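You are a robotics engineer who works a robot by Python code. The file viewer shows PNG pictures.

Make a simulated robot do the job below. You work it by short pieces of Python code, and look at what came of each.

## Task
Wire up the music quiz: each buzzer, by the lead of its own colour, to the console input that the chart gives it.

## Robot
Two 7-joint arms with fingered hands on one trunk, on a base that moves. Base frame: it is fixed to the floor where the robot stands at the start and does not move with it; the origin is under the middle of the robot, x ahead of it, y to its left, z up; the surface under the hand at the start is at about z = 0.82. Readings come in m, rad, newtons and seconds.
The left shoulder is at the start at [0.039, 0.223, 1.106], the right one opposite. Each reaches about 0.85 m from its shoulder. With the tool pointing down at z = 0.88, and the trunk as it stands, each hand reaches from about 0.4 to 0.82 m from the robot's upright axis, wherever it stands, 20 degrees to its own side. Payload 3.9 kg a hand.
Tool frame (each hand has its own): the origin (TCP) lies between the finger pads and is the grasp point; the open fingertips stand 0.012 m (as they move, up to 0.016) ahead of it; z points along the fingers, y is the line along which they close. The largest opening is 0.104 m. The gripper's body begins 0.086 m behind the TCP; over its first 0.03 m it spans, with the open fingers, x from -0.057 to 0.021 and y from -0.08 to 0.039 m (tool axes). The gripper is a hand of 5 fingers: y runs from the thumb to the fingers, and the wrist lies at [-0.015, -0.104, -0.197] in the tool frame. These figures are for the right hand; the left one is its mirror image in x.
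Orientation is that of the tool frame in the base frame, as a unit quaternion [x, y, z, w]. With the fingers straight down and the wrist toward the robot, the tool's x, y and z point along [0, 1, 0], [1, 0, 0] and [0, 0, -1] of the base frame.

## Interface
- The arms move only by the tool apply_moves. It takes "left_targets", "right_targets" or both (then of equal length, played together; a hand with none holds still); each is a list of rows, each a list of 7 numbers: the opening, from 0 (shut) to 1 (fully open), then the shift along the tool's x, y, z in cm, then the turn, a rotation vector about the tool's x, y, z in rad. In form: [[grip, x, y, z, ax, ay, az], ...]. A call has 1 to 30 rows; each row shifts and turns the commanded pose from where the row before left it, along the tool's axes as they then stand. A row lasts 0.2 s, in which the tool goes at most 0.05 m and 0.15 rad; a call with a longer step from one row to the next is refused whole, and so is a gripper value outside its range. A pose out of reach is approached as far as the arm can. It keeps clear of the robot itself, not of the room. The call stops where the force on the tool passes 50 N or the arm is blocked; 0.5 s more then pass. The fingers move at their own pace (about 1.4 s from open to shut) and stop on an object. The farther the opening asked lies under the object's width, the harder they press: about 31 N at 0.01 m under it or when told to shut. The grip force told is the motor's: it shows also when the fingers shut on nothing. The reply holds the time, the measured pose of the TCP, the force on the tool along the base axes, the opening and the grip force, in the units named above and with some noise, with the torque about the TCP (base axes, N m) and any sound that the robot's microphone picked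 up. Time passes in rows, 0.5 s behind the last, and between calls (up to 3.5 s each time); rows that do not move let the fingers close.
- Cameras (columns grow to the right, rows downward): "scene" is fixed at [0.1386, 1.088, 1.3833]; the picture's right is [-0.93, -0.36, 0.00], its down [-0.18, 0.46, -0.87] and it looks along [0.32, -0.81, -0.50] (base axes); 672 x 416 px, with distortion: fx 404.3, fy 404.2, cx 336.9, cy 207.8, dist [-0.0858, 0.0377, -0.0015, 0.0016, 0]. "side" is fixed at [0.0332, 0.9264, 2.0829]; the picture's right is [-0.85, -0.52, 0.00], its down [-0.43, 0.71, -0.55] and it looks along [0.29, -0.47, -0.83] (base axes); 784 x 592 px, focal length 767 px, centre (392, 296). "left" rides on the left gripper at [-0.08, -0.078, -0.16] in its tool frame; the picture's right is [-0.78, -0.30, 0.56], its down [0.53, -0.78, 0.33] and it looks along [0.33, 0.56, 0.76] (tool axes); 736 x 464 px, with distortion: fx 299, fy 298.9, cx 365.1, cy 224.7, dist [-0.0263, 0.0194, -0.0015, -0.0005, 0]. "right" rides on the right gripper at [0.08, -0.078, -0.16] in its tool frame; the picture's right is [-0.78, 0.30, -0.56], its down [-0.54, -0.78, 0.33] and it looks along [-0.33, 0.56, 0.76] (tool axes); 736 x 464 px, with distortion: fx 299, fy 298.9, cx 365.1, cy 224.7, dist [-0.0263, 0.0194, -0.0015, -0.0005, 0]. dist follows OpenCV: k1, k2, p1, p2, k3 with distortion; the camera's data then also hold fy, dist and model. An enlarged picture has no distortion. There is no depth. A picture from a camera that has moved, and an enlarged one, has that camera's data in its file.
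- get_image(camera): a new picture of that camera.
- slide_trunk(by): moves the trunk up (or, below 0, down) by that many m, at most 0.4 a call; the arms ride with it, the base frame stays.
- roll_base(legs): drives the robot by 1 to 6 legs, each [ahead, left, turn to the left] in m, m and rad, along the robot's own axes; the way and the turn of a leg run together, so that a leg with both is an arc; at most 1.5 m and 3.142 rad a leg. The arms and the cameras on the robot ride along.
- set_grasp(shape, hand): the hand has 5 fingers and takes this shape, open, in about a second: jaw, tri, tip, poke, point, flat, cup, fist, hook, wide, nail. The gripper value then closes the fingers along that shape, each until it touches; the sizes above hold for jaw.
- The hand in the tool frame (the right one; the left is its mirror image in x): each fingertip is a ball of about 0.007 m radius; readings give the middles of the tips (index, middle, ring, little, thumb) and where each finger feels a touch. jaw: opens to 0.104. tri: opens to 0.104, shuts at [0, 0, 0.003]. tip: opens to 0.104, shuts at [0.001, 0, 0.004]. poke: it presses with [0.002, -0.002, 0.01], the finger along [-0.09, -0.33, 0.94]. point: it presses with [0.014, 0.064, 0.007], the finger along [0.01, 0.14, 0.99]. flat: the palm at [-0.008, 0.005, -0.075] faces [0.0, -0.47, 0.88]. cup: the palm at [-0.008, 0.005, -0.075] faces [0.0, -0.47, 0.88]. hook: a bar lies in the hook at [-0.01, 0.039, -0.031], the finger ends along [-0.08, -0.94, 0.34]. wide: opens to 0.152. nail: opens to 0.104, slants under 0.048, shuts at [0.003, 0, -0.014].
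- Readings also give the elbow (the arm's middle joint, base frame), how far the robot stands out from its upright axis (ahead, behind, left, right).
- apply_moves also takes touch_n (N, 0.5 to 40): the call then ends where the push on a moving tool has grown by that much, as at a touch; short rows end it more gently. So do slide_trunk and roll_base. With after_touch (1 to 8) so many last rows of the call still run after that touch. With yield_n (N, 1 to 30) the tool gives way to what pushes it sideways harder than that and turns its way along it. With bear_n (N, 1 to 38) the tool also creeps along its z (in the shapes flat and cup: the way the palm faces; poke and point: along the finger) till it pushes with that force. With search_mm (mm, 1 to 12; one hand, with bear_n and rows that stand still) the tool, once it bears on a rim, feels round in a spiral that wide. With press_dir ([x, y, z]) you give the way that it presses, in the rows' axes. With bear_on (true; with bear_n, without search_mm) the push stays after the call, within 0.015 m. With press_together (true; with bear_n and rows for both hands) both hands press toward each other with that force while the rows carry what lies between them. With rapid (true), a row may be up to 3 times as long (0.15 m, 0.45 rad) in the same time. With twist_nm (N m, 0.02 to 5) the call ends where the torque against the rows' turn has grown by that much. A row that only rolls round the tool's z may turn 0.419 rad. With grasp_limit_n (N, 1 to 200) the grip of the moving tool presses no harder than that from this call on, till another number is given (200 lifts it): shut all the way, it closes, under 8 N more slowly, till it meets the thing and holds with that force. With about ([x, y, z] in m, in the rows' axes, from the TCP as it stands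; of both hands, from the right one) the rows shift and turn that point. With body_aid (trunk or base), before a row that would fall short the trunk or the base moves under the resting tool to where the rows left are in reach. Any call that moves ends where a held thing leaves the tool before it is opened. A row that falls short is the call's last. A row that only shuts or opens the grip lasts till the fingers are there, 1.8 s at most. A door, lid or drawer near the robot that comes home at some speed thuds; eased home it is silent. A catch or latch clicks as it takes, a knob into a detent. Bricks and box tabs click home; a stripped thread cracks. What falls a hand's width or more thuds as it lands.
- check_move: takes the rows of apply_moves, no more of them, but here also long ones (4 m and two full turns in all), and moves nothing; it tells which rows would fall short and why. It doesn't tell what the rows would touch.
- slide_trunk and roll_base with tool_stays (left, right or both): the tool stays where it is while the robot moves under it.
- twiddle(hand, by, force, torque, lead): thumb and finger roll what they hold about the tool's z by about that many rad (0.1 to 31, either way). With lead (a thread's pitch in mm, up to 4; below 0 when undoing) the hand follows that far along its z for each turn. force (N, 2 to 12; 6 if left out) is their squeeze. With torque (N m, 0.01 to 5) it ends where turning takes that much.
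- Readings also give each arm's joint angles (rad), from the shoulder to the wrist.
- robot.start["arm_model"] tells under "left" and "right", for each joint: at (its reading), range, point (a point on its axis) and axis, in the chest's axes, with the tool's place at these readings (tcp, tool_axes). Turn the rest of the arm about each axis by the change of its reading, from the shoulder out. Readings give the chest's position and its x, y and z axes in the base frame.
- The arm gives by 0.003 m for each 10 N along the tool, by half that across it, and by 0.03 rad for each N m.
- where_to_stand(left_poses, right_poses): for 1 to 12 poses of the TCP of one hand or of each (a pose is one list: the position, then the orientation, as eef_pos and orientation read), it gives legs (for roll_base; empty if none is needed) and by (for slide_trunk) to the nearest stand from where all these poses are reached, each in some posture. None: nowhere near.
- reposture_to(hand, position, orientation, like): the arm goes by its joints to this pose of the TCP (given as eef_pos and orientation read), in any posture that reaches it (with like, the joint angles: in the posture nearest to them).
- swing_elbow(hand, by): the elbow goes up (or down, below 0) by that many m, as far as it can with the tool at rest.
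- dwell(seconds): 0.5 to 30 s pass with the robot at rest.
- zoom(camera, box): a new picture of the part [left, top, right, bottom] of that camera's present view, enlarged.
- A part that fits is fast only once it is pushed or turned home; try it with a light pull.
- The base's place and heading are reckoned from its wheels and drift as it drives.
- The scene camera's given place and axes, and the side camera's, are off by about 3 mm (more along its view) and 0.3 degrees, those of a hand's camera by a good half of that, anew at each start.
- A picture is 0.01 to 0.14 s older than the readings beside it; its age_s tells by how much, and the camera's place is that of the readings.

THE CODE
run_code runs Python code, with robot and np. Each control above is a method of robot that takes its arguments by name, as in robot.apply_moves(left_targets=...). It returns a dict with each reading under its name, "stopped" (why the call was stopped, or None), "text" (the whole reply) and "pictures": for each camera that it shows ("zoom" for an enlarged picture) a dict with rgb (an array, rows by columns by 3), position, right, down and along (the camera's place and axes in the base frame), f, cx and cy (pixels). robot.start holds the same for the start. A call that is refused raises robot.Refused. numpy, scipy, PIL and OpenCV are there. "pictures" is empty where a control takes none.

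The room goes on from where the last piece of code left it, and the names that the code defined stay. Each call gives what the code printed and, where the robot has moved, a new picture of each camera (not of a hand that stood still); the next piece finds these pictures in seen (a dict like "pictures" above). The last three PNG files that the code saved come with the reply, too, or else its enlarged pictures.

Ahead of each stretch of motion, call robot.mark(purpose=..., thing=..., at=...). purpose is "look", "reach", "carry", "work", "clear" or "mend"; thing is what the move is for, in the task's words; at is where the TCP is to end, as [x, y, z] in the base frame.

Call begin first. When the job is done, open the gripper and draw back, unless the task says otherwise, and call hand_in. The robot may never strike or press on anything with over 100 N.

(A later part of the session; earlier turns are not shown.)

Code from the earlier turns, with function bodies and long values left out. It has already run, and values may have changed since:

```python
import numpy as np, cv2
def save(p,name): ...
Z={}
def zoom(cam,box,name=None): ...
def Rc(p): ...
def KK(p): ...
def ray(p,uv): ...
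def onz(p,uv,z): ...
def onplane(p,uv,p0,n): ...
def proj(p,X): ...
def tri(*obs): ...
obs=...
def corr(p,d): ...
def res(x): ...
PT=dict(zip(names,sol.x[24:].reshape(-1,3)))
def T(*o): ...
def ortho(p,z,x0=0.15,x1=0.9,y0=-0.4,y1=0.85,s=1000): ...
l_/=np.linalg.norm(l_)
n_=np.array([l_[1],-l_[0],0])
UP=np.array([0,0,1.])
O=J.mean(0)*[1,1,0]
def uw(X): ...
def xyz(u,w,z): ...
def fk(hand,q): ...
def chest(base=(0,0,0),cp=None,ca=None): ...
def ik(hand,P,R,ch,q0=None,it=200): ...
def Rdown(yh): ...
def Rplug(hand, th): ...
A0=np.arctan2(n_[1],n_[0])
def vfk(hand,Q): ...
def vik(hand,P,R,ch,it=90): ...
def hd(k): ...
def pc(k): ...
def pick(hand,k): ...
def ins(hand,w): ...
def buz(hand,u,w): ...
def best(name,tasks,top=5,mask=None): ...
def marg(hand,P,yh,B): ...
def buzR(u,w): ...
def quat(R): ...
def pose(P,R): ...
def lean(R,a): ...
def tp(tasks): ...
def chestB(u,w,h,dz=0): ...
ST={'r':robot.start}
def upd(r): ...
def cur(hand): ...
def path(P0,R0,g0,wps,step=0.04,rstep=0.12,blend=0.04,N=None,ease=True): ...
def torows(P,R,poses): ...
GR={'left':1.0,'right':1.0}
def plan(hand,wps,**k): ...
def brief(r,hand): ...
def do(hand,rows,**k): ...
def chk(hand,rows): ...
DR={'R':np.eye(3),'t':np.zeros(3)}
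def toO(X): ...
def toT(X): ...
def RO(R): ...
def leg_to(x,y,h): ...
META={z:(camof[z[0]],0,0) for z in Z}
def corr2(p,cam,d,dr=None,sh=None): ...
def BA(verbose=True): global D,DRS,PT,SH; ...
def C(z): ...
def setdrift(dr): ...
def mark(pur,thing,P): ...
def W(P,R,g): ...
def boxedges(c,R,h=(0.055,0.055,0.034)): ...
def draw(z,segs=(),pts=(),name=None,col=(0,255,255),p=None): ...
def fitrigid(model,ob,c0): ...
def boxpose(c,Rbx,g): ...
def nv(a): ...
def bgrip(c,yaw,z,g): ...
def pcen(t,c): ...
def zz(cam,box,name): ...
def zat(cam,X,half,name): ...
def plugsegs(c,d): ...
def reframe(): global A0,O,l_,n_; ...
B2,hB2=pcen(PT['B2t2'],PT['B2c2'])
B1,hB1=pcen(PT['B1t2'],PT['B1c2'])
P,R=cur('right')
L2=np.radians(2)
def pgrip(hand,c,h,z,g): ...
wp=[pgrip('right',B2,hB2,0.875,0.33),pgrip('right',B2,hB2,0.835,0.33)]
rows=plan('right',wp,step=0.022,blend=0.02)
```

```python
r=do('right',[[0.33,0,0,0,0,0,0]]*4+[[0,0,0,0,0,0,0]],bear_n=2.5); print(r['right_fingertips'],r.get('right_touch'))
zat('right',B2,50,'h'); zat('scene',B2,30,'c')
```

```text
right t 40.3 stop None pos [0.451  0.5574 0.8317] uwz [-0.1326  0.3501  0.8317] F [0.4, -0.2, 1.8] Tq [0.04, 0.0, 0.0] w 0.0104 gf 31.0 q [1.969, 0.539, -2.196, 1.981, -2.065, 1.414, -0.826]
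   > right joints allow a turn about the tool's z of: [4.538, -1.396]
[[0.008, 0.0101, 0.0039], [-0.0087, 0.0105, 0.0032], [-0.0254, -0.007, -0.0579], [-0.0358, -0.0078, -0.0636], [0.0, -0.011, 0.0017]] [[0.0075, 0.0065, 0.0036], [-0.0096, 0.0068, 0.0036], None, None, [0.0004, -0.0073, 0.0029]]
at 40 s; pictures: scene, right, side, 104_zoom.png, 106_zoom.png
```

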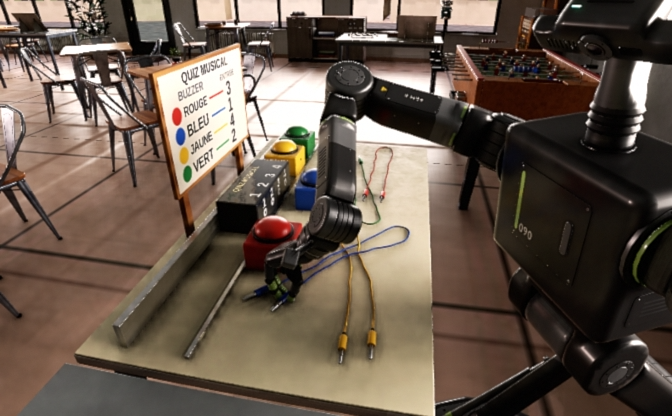

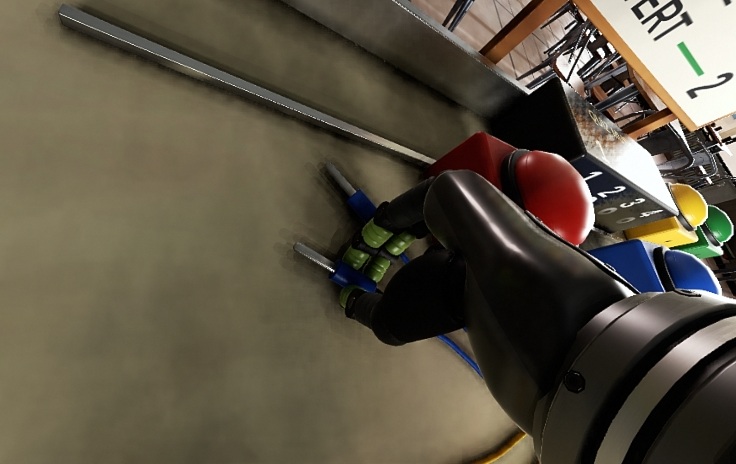

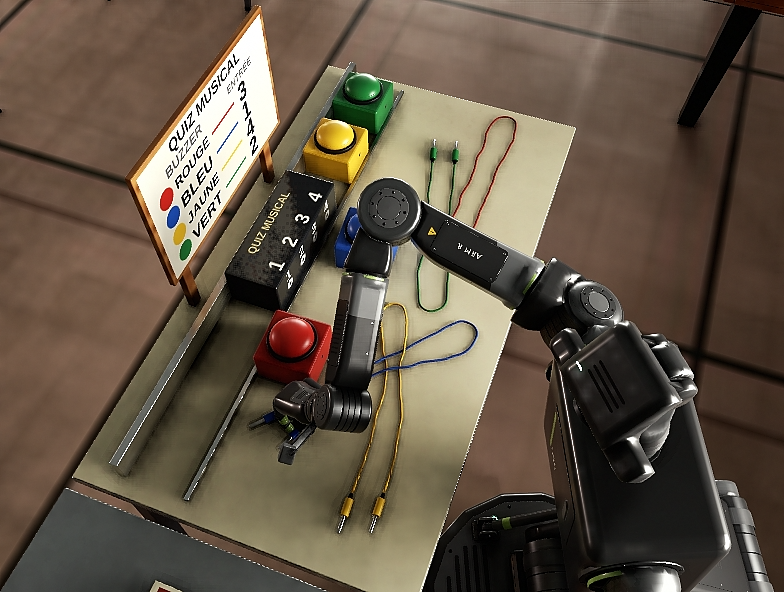

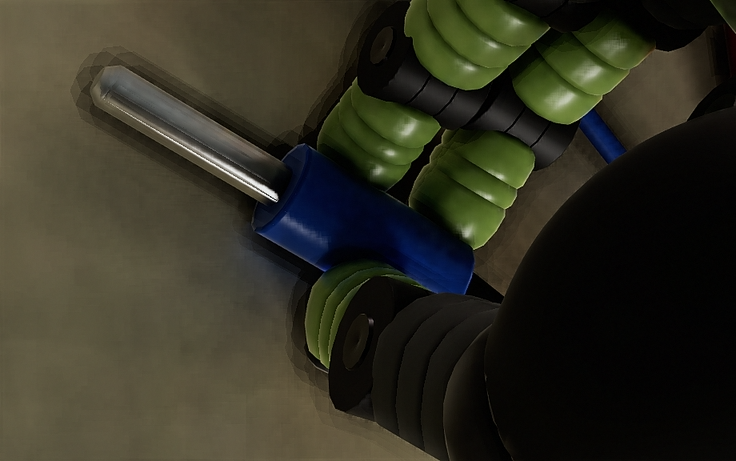

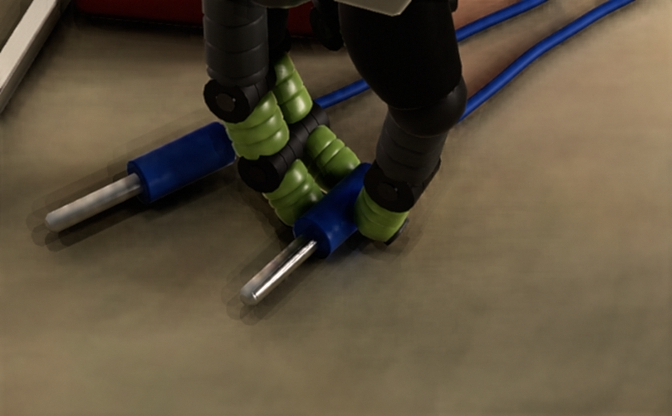

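```python
P,R=cur('right')
RI=lean(Rplug('right',A0),L2)
def Rh(deg,hand='right'): return lean(Rplug(hand,A0+np.radians(deg)),L2 if hand=='right' else -L2)
wp=[(P+[0,0,0.03],R,0),W(xyz(-0.155,0.33,0.915),Rh(60),0),W(xyz(-0.185,0.22,0.925),Rh(32),0),W(xyz(-0.15,0.10,0.89),Rh(5),0),W(xyz(-0.062,0.0902,0.8665),RI,0)]
rows=plan('right',wp,step=0.03,rstep=0.1,blend=0.04)
mark('carry','blue lead plug to input 1',toO(xyz(-0.02,0.09,0.866)))
if chk('right',rows):
    r=do('right',rows); print(r['right_fingertips'],r.get('right_touch'))
    X=xyz(-0.02,0.09,0.861); zat('right',X,60,'h'); zat('scene',X,30,'c'); zat('side',X,45,'s')
```

```text
18 every row is in reach
right t 41.4 stop stopped in row 4 (right hand): the held thing left the tool; the commanded pose is now the measured one pos [0.4506 0.5542 0.859 ] uwz [-0.1336  0.347   0.859 ] F [-0.8, -0.7, 0.2] Tq [-0.02, -0.01, 0.0] w 0.0001 gf 29.7 q [2.021, 0.562, -2.162, 2.011, -2.014, 1.457, -0.846]
   > right joints allow a turn about the tool's z of: [4.538, -1.396]
   > stopped in row 4 (right hand): the held thing left the tool; the commanded pose is now the measured one
[[0.0087, 0.0024, 0.0045], [-0.0099, -0.0038, -0.0006], [-0.0252, -0.0071, -0.056], [-0.0358, -0.008, -0.0609], [0.002, 0.0095, -0.0024]] None
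at 41 s; pictures: scene, right, side, 111_zoom.png, 113_zoom.png, 115_zoom.png
```

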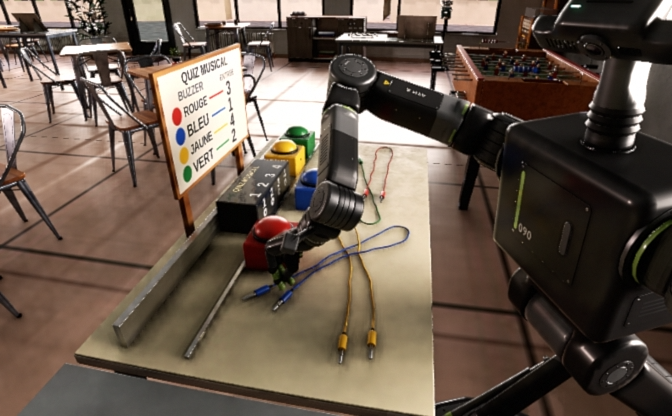

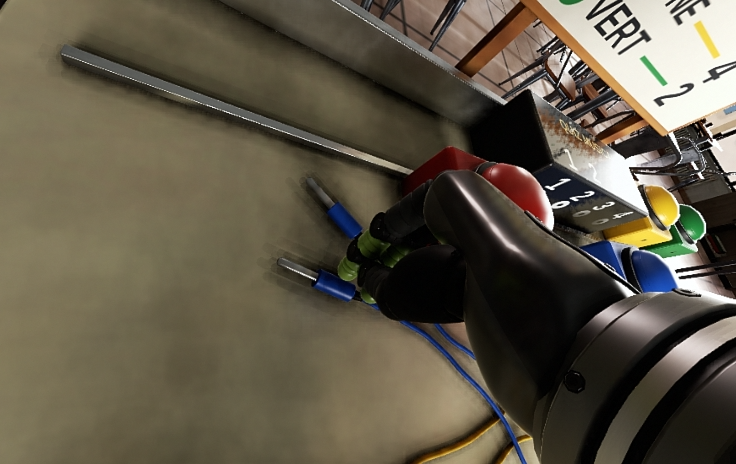

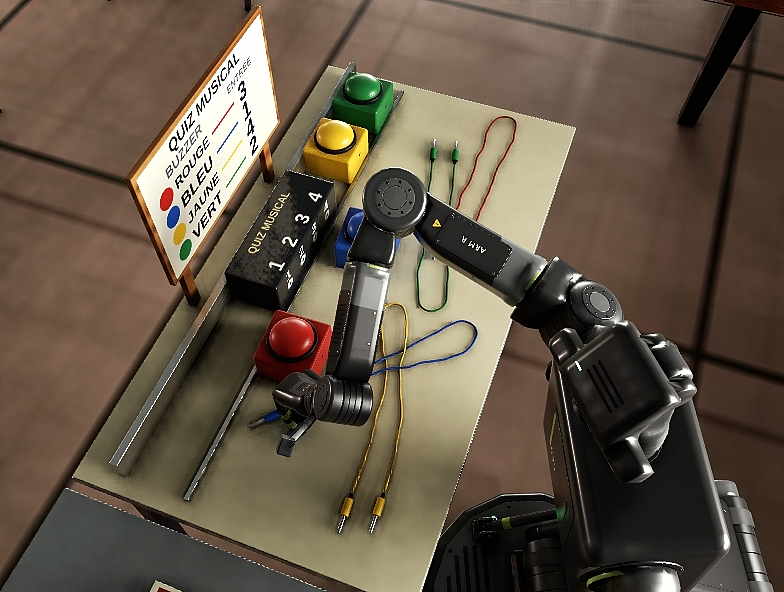

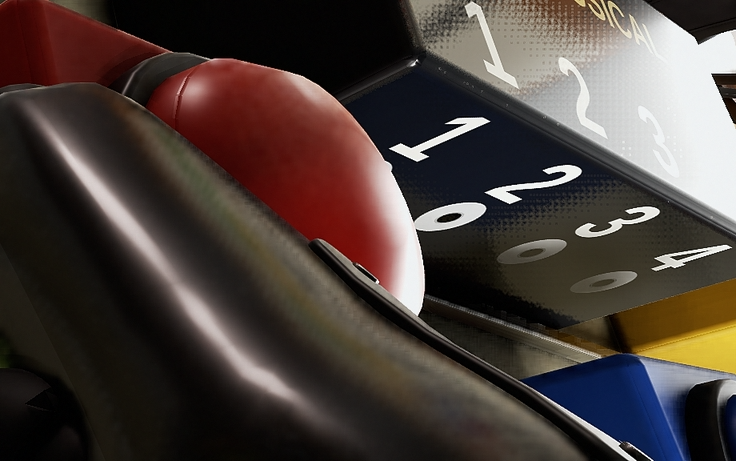

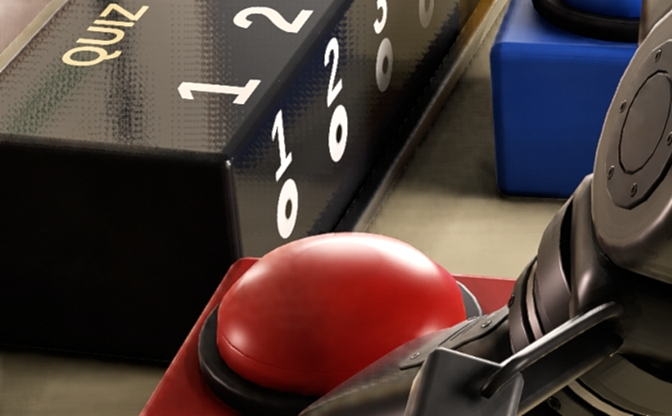

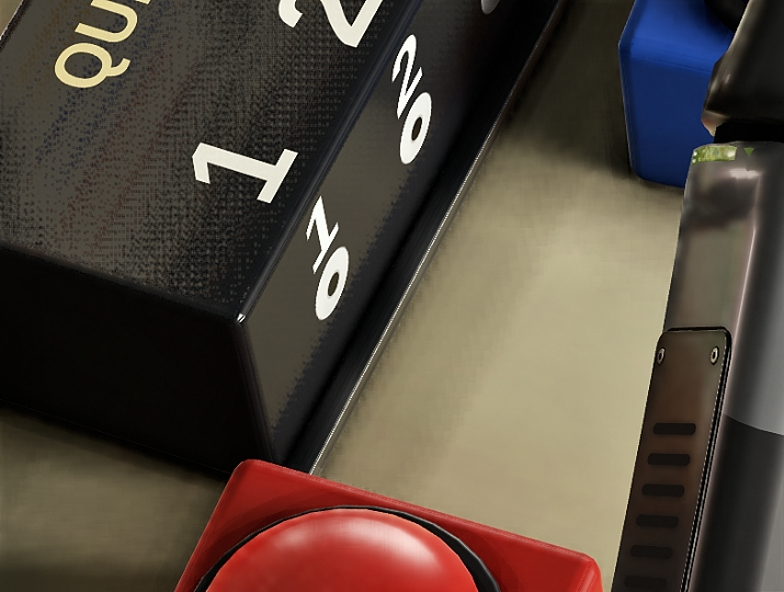

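```python
mark('mend','blue lead plug',toO(B2))
r=upd(robot.set_grasp(shape='nail',hand='right')); GR['right']=1; brief(r,'right'); print(r['right_fingertips'])
zat('right',B2,70,'h'); zat('scene',B2+[0,0,0.02],50,'c')
```

```text
right t 42.3 stop None pos [0.4501 0.5539 0.8589] uwz [-0.1342  0.3468  0.8589] F [0.0, -0.6, -0.1] Tq [-0.03, 0.01, -0.01] w 0.0927 gf 0.1 q [2.019, 0.562, -2.162, 2.011, -2.014, 1.457, -0.846]
[[0.0031, 0.055, 0.0031], [-0.0084, -0.0049, -0.045], [-0.0252, -0.0071, -0.056], [-0.0358, -0.008, -0.0609], [-0.0008, -0.0519, 0.004]]
at 43 s; pictures: scene, right, side, 119_zoom.png, 121_zoom.png
```

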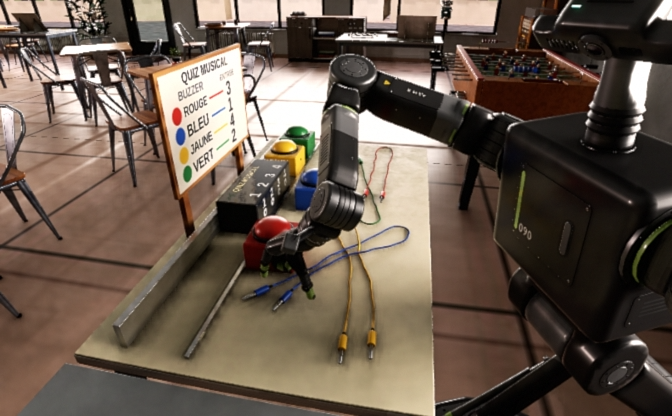

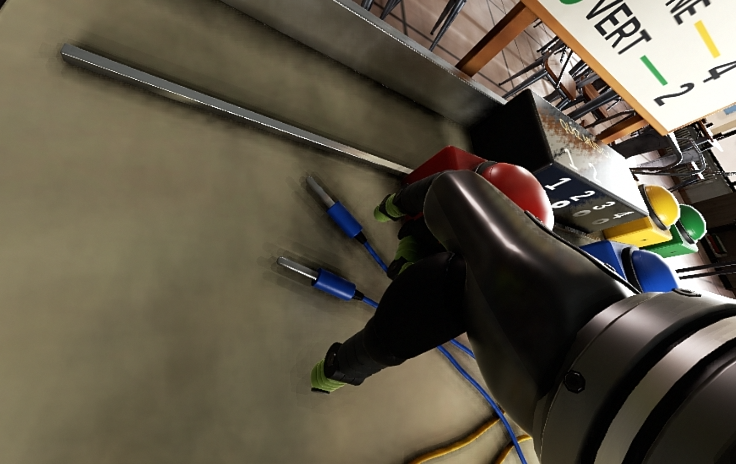

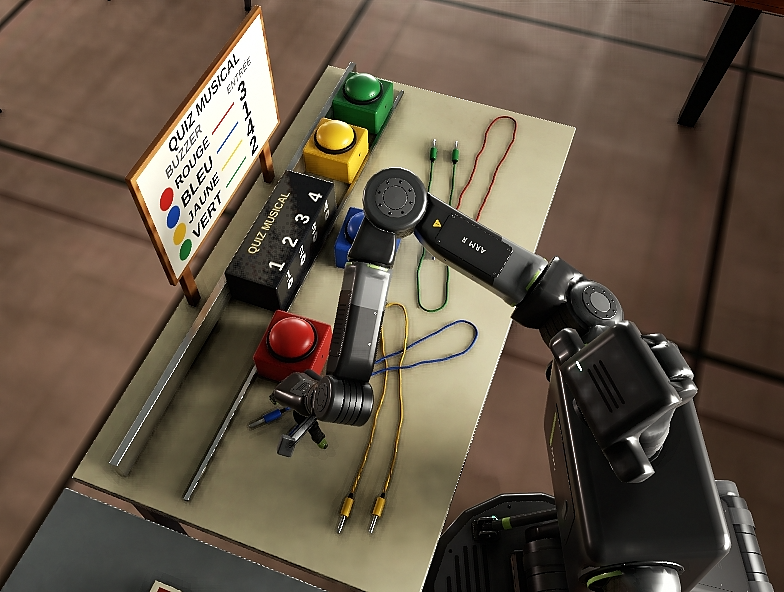

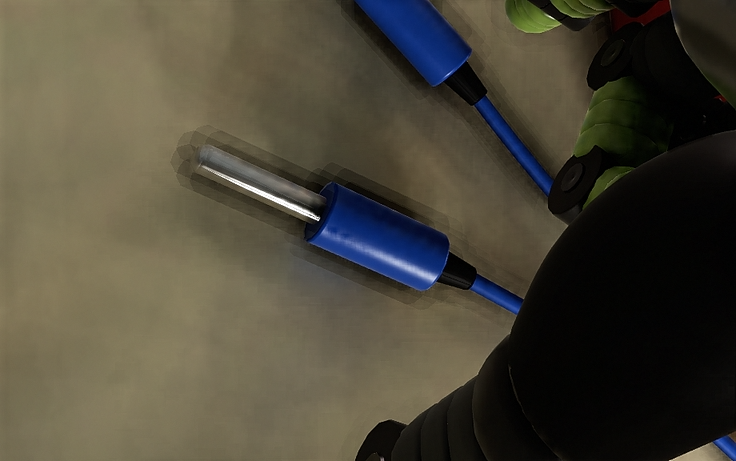

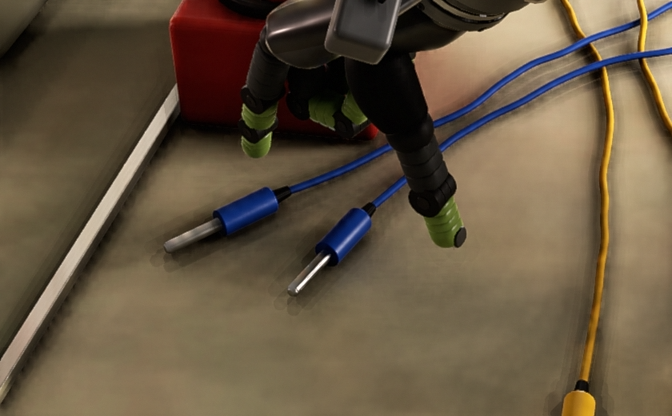

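```python
t1,e1=T(('h',(200,158)),('c',(290,291))); t2,e2=T(('h',(473,280)),('c',(374,205))); print(t1,e1,t2,e2)
ZP=0.8258
B2,hB2=pcen(onz(C('h'),(200,158),ZP),onz(C('h'),(473,280),ZP)); print(uw(B2),np.degrees(hB2),np.linalg.norm(t1-t2))
def pgrip(hand,c,h,z,g):
    return W(c*np.array([1,1,0])-0.005*nv(h)+[0,0,z],Rplug(hand,h),g)
GO=0.235
P,R=cur('right')
wp=[pgrip('right',B2,hB2,0.856,GO),pgrip('right',B2,hB2,0.836,GO)]
rows=torows(P,R,[wp[0]]*4)+torows(wp[0][0],wp[0][1],path(wp[0][0],wp[0][1],GO,wp[1:],step=0.008))
mark('mend','blue lead plug',wp[-1][0])
r=do('right',rows); print(r['right_fingertips'],r.get('right_touch'))
zat('right',B2,50,'h'); zat('scene',B2,30,'c')
```

```text
[0.4646 0.5911 0.8257] [1.4, 1.4] [0.4554 0.5229 0.8271] [0.4, 0.4]
[-0.1323  0.3493  0.8258] 83.60780039217482 0.06884103059205526
right t 44.7 stop None pos [0.4514 0.5533 0.8366] uwz [-0.133   0.346   0.8366] F [0.0, 0.4, 0.0] Tq [-0.02, -0.02, 0.0] w 0.0257 gf 0.2 q [1.981, 0.564, -2.196, 2.004, -2.084, 1.407, -0.909]
   > right joints allow a turn about the tool's z of: [4.712, -1.222]
[[0.0021, 0.0196, -0.0137], [-0.0085, -0.0045, -0.0471], [-0.0252, -0.0071, -0.056], [-0.0358, -0.008, -0.0609], [0.0018, -0.0203, -0.0148]] None
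at 45 s; pictures: scene, right, side, 125_zoom.png, 127_zoom.png
```

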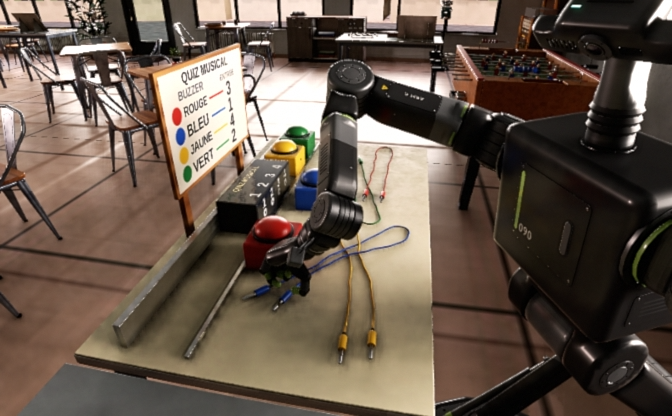

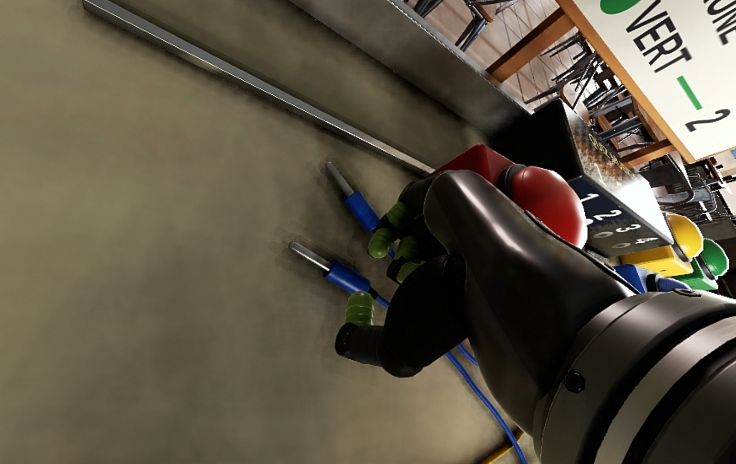

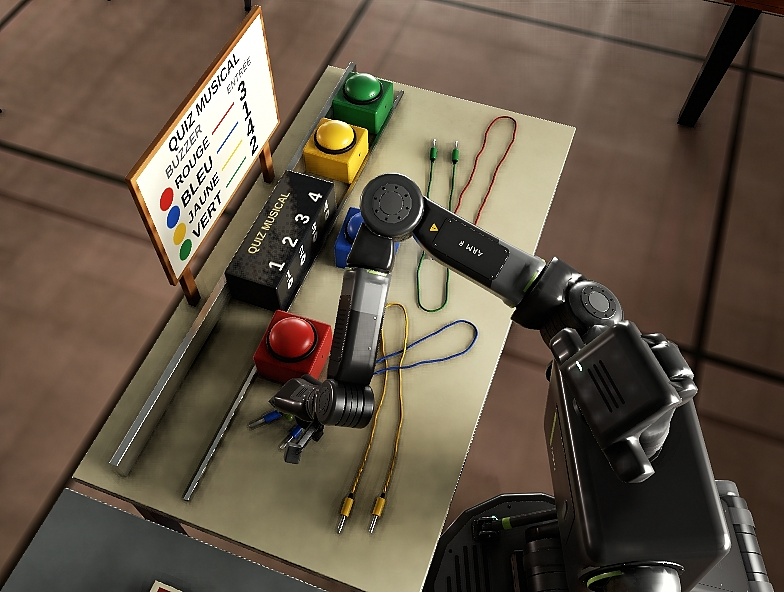

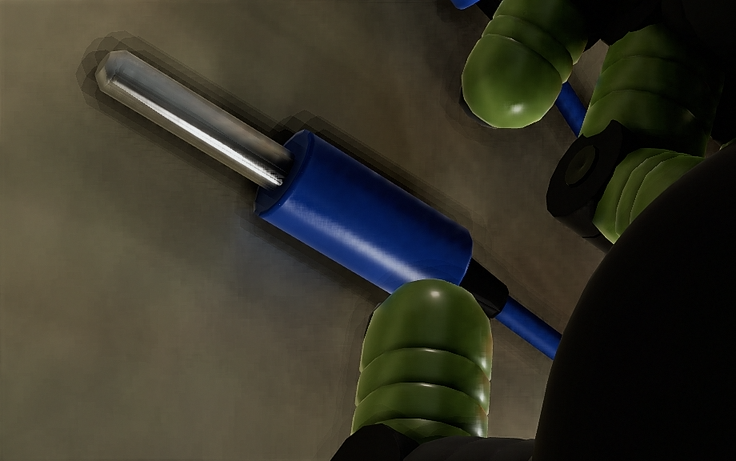

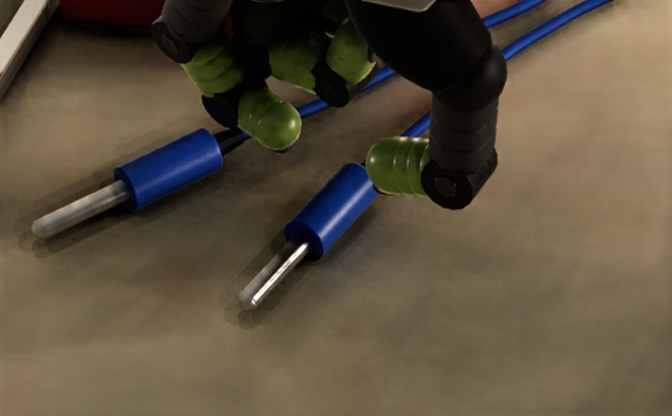

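```python
rows=plan('right',[pgrip('right',B2,hB2,0.8195,GO)],step=0.008)
mark('mend','blue lead plug',pgrip('right',B2,hB2,0.815,GO)[0])
r=do('right',rows,touch_n=4); print(r['right_fingertips'],r.get('right_touch'))
r=do('right',[[GO,0,0,0,0,0,0]]*3+[[0,0,0,0,0,0,0]],bear_n=3,grasp_limit_n=5); print(r['right_fingertips'],r.get('right_touch'))
zat('right',B2,50,'h'); zat('scene',B2,30,'c')
```

```text
right t 46.1 stop None pos [0.451  0.5507 0.8195] uwz [-0.134   0.3435  0.8195] F [0.4, 0.6, -0.1] Tq [-0.01, -0.04, -0.03] w 0.0253 gf 0.2 q [1.946, 0.557, -2.21, 1.995, -2.117, 1.4, -0.881]
   > right joints allow a turn about the tool's z of: [4.538, -1.222]
[[0.0021, 0.0196, -0.0137], [-0.0085, -0.0045, -0.0471], [-0.0252, -0.0071, -0.056], [-0.0358, -0.008, -0.0609], [0.0018, -0.0203, -0.0148]] None
right t 48.6 stop None pos [0.4497 0.5496 0.8151] uwz [-0.1354  0.3427  0.8151] F [-0.5, -0.4, 3.2] Tq [0.01, 0.01, 0.01] w 0.009 gf 4.9 q [1.934, 0.553, -2.213, 1.99, -2.129, 1.396, -0.873]
   > right joints allow a turn about the tool's z of: [4.538, -1.222]
[[0.0044, 0.0101, -0.0142], [-0.0088, -0.0041, -0.0556], [-0.0246, -0.0057, -0.0623], [-0.0358, -0.0061, -0.069], [0.0025, -0.0126, -0.0163]] [[0.0036, 0.0065, -0.0129], None, None, None, [0.003, -0.0084, -0.0142]]
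at 49 s; pictures: scene, right, side, 132_zoom.png, 134_zoom.png
```

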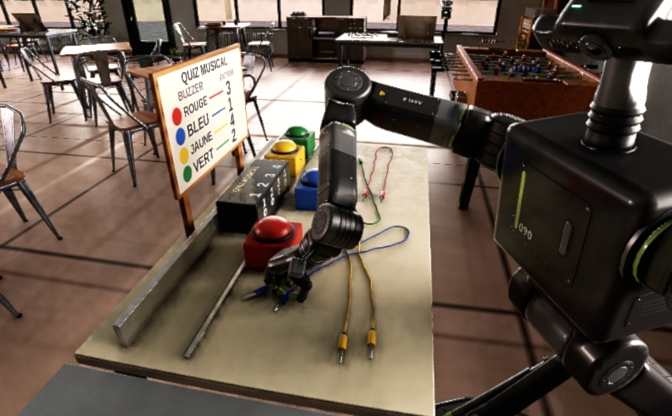

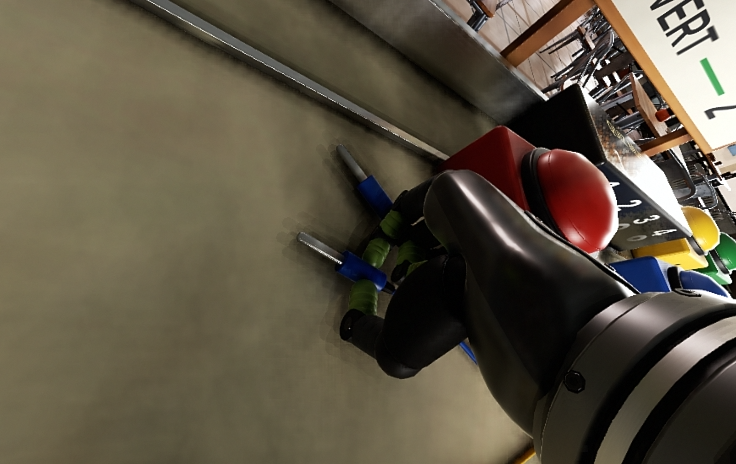

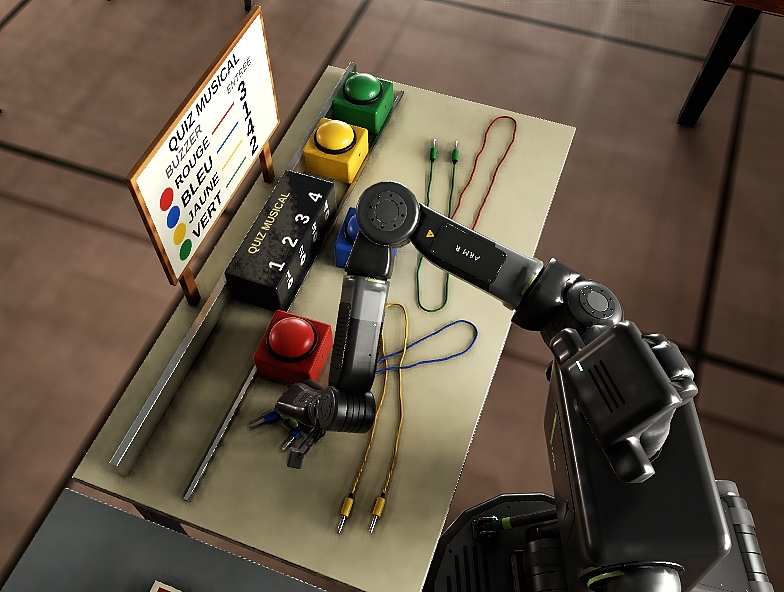

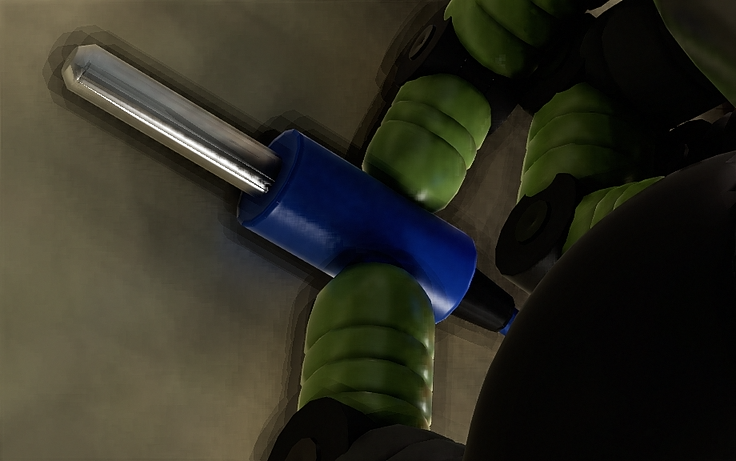

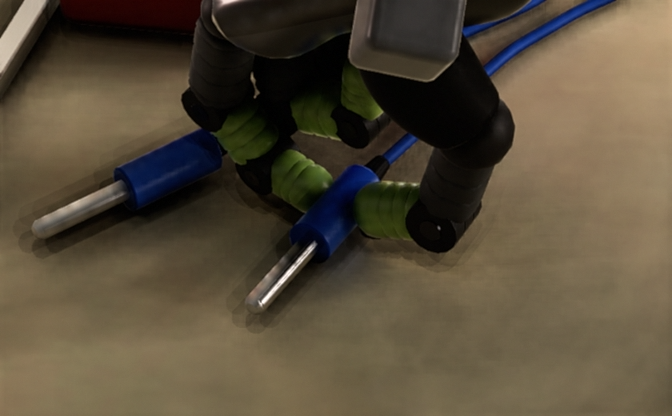

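```python
mark('carry','blue lead plug to input 1',toO(xyz(-0.02,0.09,0.848)))
r=do('right',[[0,0,0,-0.8,0,0,0]]*4); print(r['right_fingertips'],r.get('right_touch'))
zat('right',B2+[0,0,0.03],60,'h'); zat('scene',B2+[0,0,0.03],30,'c')
```

```text
right t 49.9 stop None pos [0.4517 0.5506 0.8453] uwz [-0.1333  0.3433  0.8453] F [0.5, 0.0, -0.3] Tq [-0.01, -0.03, -0.01] w 0.0082 gf 4.7 q [1.995, 0.572, -2.18, 2.012, -2.066, 1.424, -0.92]
   > right joints allow a turn about the tool's z of: [4.712, -1.396]
[[0.0043, 0.011, -0.0145], [-0.009, -0.0033, -0.0572], [-0.0248, -0.0059, -0.0638], [-0.036, -0.0061, -0.069], [0.0031, -0.0126, -0.0147]] [[0.0026, 0.0055, -0.0113], None, None, None, [0.0026, -0.0077, -0.0131]]
at 50 s; pictures: scene, right, side, 138_zoom.png, 140_zoom.png
```

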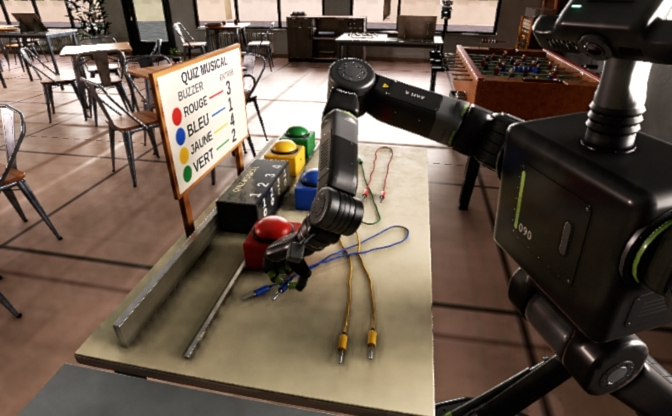

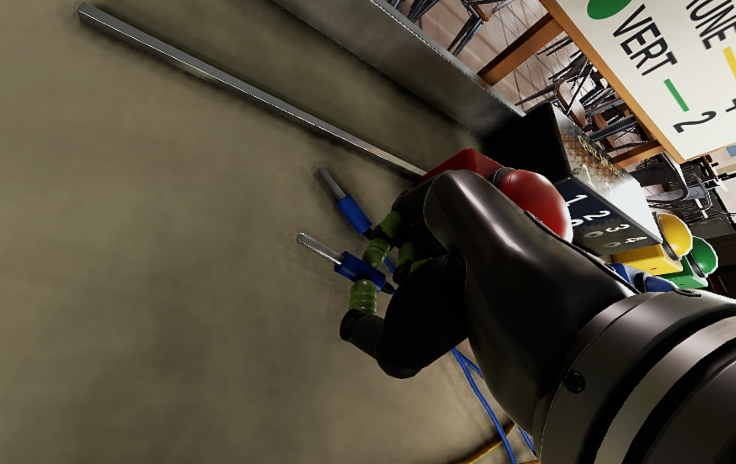

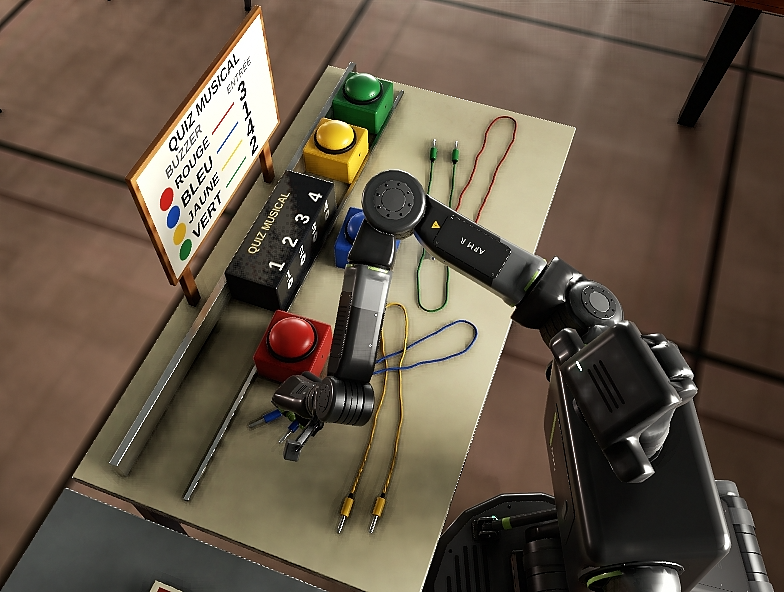

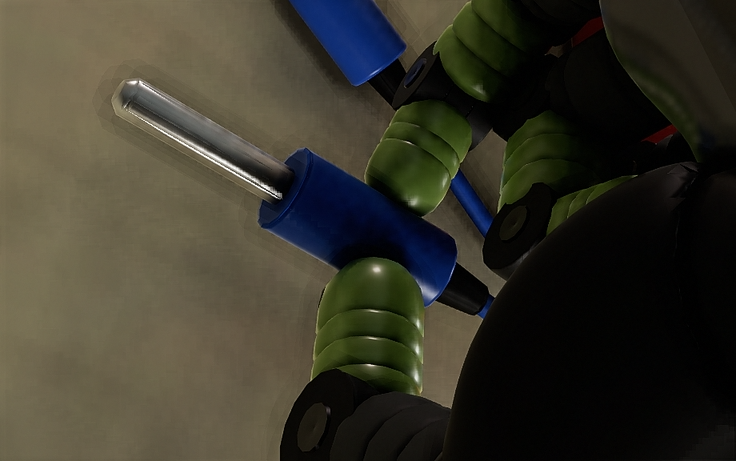

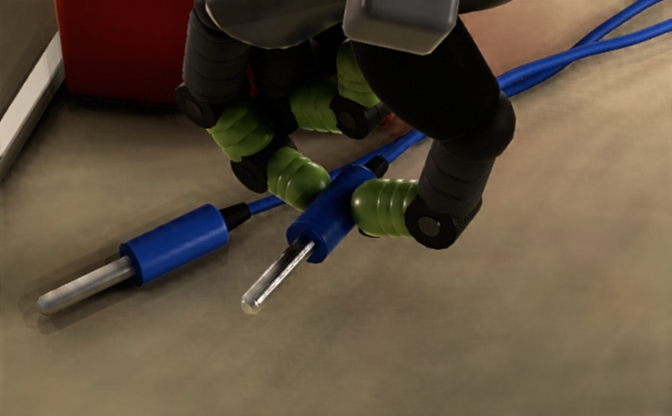

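```python
def Rh(deg,hand='right'): return Rplug(hand,A0+np.radians(deg))
RI=Rh(0)
wp=[W(xyz(-0.155,0.335,0.895),Rh(64),0),W(xyz(-0.19,0.22,0.905),Rh(34),0),W(xyz(-0.165,0.10,0.875),Rh(5),0),W(xyz(-0.064,0.0902,0.851),RI,0)]
rows=[[0,0,0,0,0,0,0]]*2+plan('right',wp,step=0.028,rstep=0.1,blend=0.04)
if chk('right',rows):
    r=do('right',rows,grasp_limit_n=12); print(r['right_fingertips'],r.get('right_touch'))
    X=xyz(-0.02,0.09,0.861); zat('right',X,70,'h'); zat('scene',X,30,'c'); zat('side',X,45,'s')
```

```text
20 every row is in reach
right t 54.4 stop None pos [0.5705 0.3188 0.849 ] uwz [-0.0636  0.0923  0.849 ] F [0.1, -0.9, -0.3] Tq [0.0, -0.01, -0.02] w 0.0065 gf 12.3 q [2.028, 0.951, -2.274, 1.646, -1.728, 1.702, -0.548]
   > right joints allow a turn about the tool's z of: [3.84, -2.094]
[[0.0053, 0.0098, -0.013], [-0.0088, -0.0019, -0.0592], [-0.0265, -0.0048, -0.0651], [-0.0373, -0.0052, -0.0704], [0.0047, -0.013, -0.0146]] [[0.0024, 0.0049, -0.0114], None, None, None, [0.0039, -0.008, -0.0132]]
at 54 s; pictures: scene, right, side, 145_zoom.png, 147_zoom.png, 149_zoom.png
```

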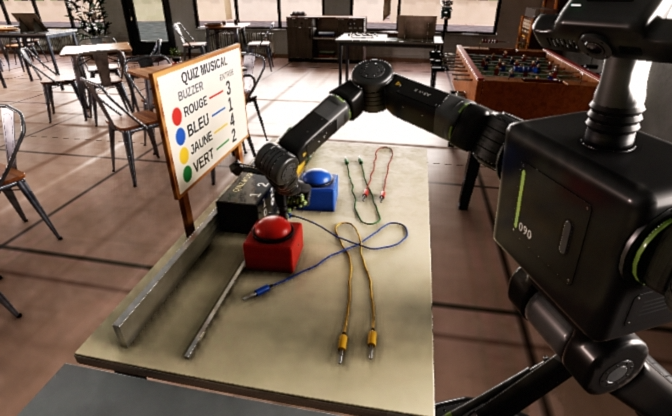

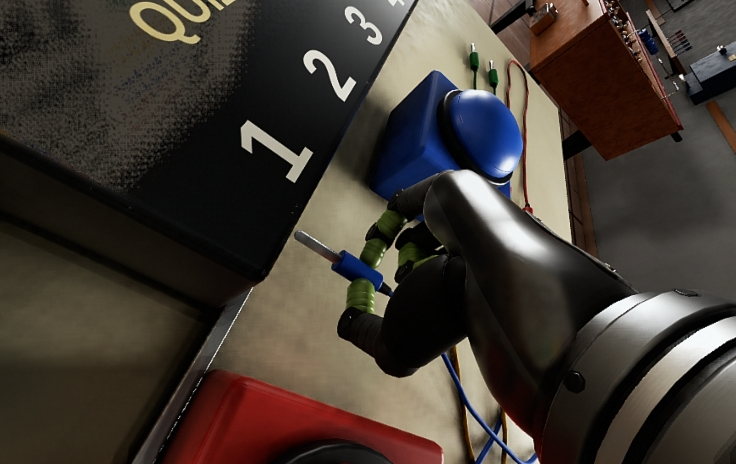

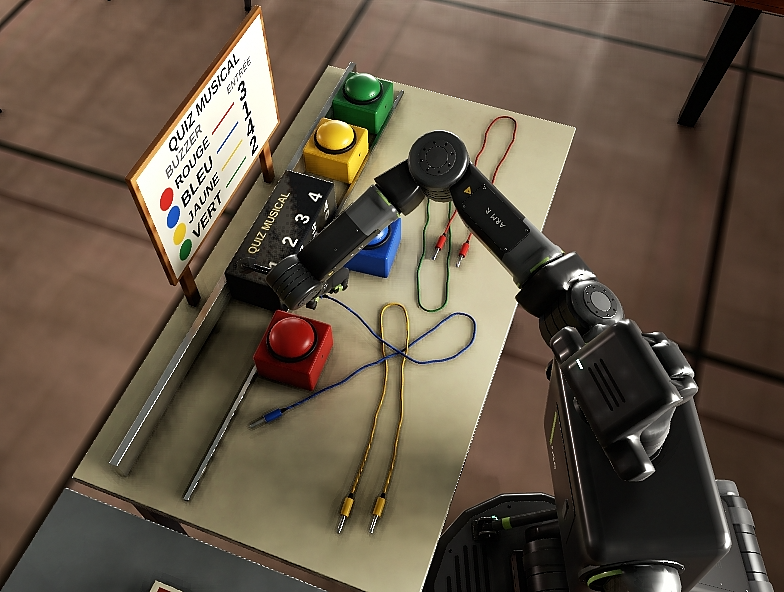

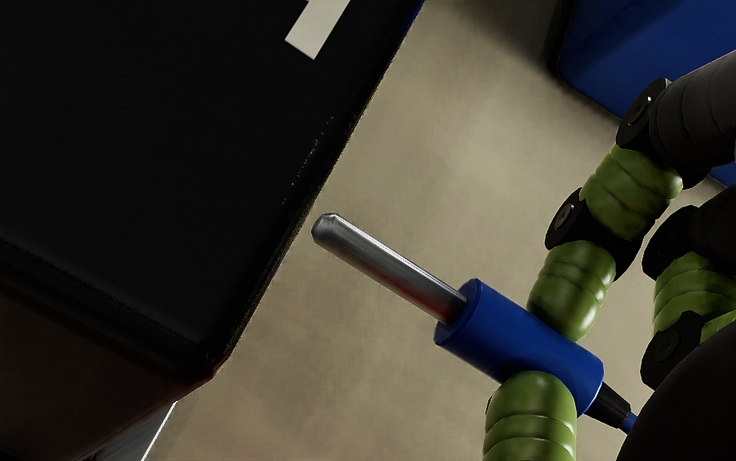

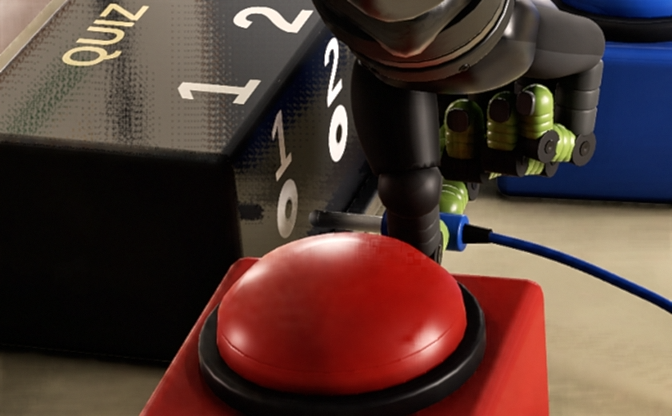

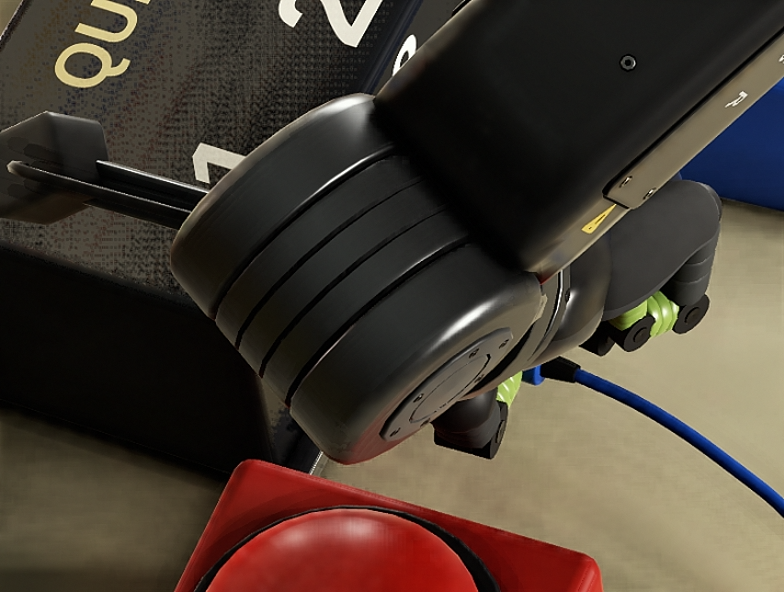

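```python
def sub(z,uv,win=5):
    g=cv2.cvtColor(Z[z]['rgb'],cv2.COLOR_RGB2GRAY); c=np.array([[uv]],np.float32)
    cv2.cornerSubPix(g,c,(win,win),(-1,-1),(3,40,0.01)); return tuple(c[0,0].tolist())
for k,v in (('h2','h'),('c10','c'),('s9','s')): Z[k]=Z[v];META[k]=META[v]
obs['d1a']=[(z,sub(z,uv,4)) for z,uv in [('r1',(66,42)),('r5',(210,325)),('c10',(245,104)),('l1',(149,343)),('h2',(313,58))]]
obs['d1b']=[(z,sub(z,uv,4)) for z,uv in [('r5',(197,318)),('c10',(232,103)),('h2',(285,40))]]
print(obs['d1a'],obs['d1b'])
for k in('d1a','d1b'):
    X,e=T(*obs[k][:-1]); print(uw(X),e,proj(C('h2'),X),uw(onz(C('h2'),obs[k][-1][1],X[2])))
t,e=T(('h',(318,224)),('c',(310,217))); c,e2=T(('h',(627,422)),('c',(491,236)),('s',(578,375)))
print(uw(t),e,uw(c),e2,np.linalg.norm(t-c),'socket',uw(PT['j1']),proj(C('c'),PT['j1']))
P,R=cur('right');print(R.T@(toO(t)-P),R.T@(toO(c)-P))
```

```text
[('r1', (65.80429077148438, 42.61971664428711)), ('r5', (209.6239471435547, 324.11859130859375)), ('c10', (243.04112243652344, 103.73372650146484)), ('l1', (147.5102996826172, 341.564208984375)), ('h2', (313.2418518066406, 59.30453872680664))] [('r5', (197.2781219482422, 318.7159118652344)), ('c10', (232.14950561523438, 102.4115982055664)), ('h2', (284.0084228515625, 39.28527069091797))]
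[0.0094 0.0991 0.9092] [0.0, 0.2, 0.2, 0.1] [305.4687  46.6708] [0.0078 0.1    0.9092]
[0.0132 0.0997 0.9099] [0.1, 0.1] [278.1493  28.6768] [0.012  0.1005 0.9099]
[-0.0108  0.0947  0.8616] [0.3, 0.3] [-0.0809  0.0958  0.8619] [0.3, 0.5, 0.5] 0.07010282699688027 socket [-0.0001  0.09    0.8612] [287.5111 208.6543]
[ 0.0528 -0.0024 -0.0126] [-0.0173 -0.0036 -0.0129]
at 54 s; pictures: none, as the robot has not moved
```

```python
def rel(du,dw,dz): return DR['R']@(du*n_+dw*l_+dz*UP)
P,R=cur('right')
ps=[(P+rel(0.002,-0.0025,0),R,0),(P+rel(0.004,-0.0039,0),R,0)]+[(P+rel(0.004+0.003*i,-0.0039,0),R,0) for i in range(1,13)]
mark('work','blue lead plug into input 1',ps[-1][0])
r=do('right',torows(P,R,ps),touch_n=5); print(r['right_fingertips'],r.get('right_touch'))
X=xyz(-0.02,0.09,0.861); zat('right',X,70,'h'); zat('scene',X,30,'c')
```

```text
right t 56.9 stop stopped in row 10 (right hand): the force on the tool changed by as much as was asked; the commanded pose now lies on the row's line, as far along as the tool got pos [0.5903 0.3181 0.8492] uwz [-0.0444  0.0876  0.8492] F [-0.8, 1.0, 1.0] Tq [0.01, -0.05, 0.04] w 0.0064 gf 12.2 q [2.009, 0.932, -2.265, 1.559, -1.735, 1.682, -0.607]
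   > right joints allow a turn about the tool's z of: [4.014, -2.094]
   > stopped in row 10 (right hand): the force on the tool changed by as much as was asked; the commanded pose now lies on the row's line, as far along as the tool got
[[0.0053, 0.0098, -0.013], [-0.0088, -0.0019, -0.0592], [-0.0265, -0.0048, -0.0651], [-0.0373, -0.0052, -0.0704], [0.0047, -0.013, -0.0146]] [[0.0028, 0.0055, -0.01], None, None, None, [0.0034, -0.0093, -0.0119]]
at 57 s; pictures: scene, right, side, 153_zoom.png, 155_zoom.png
```

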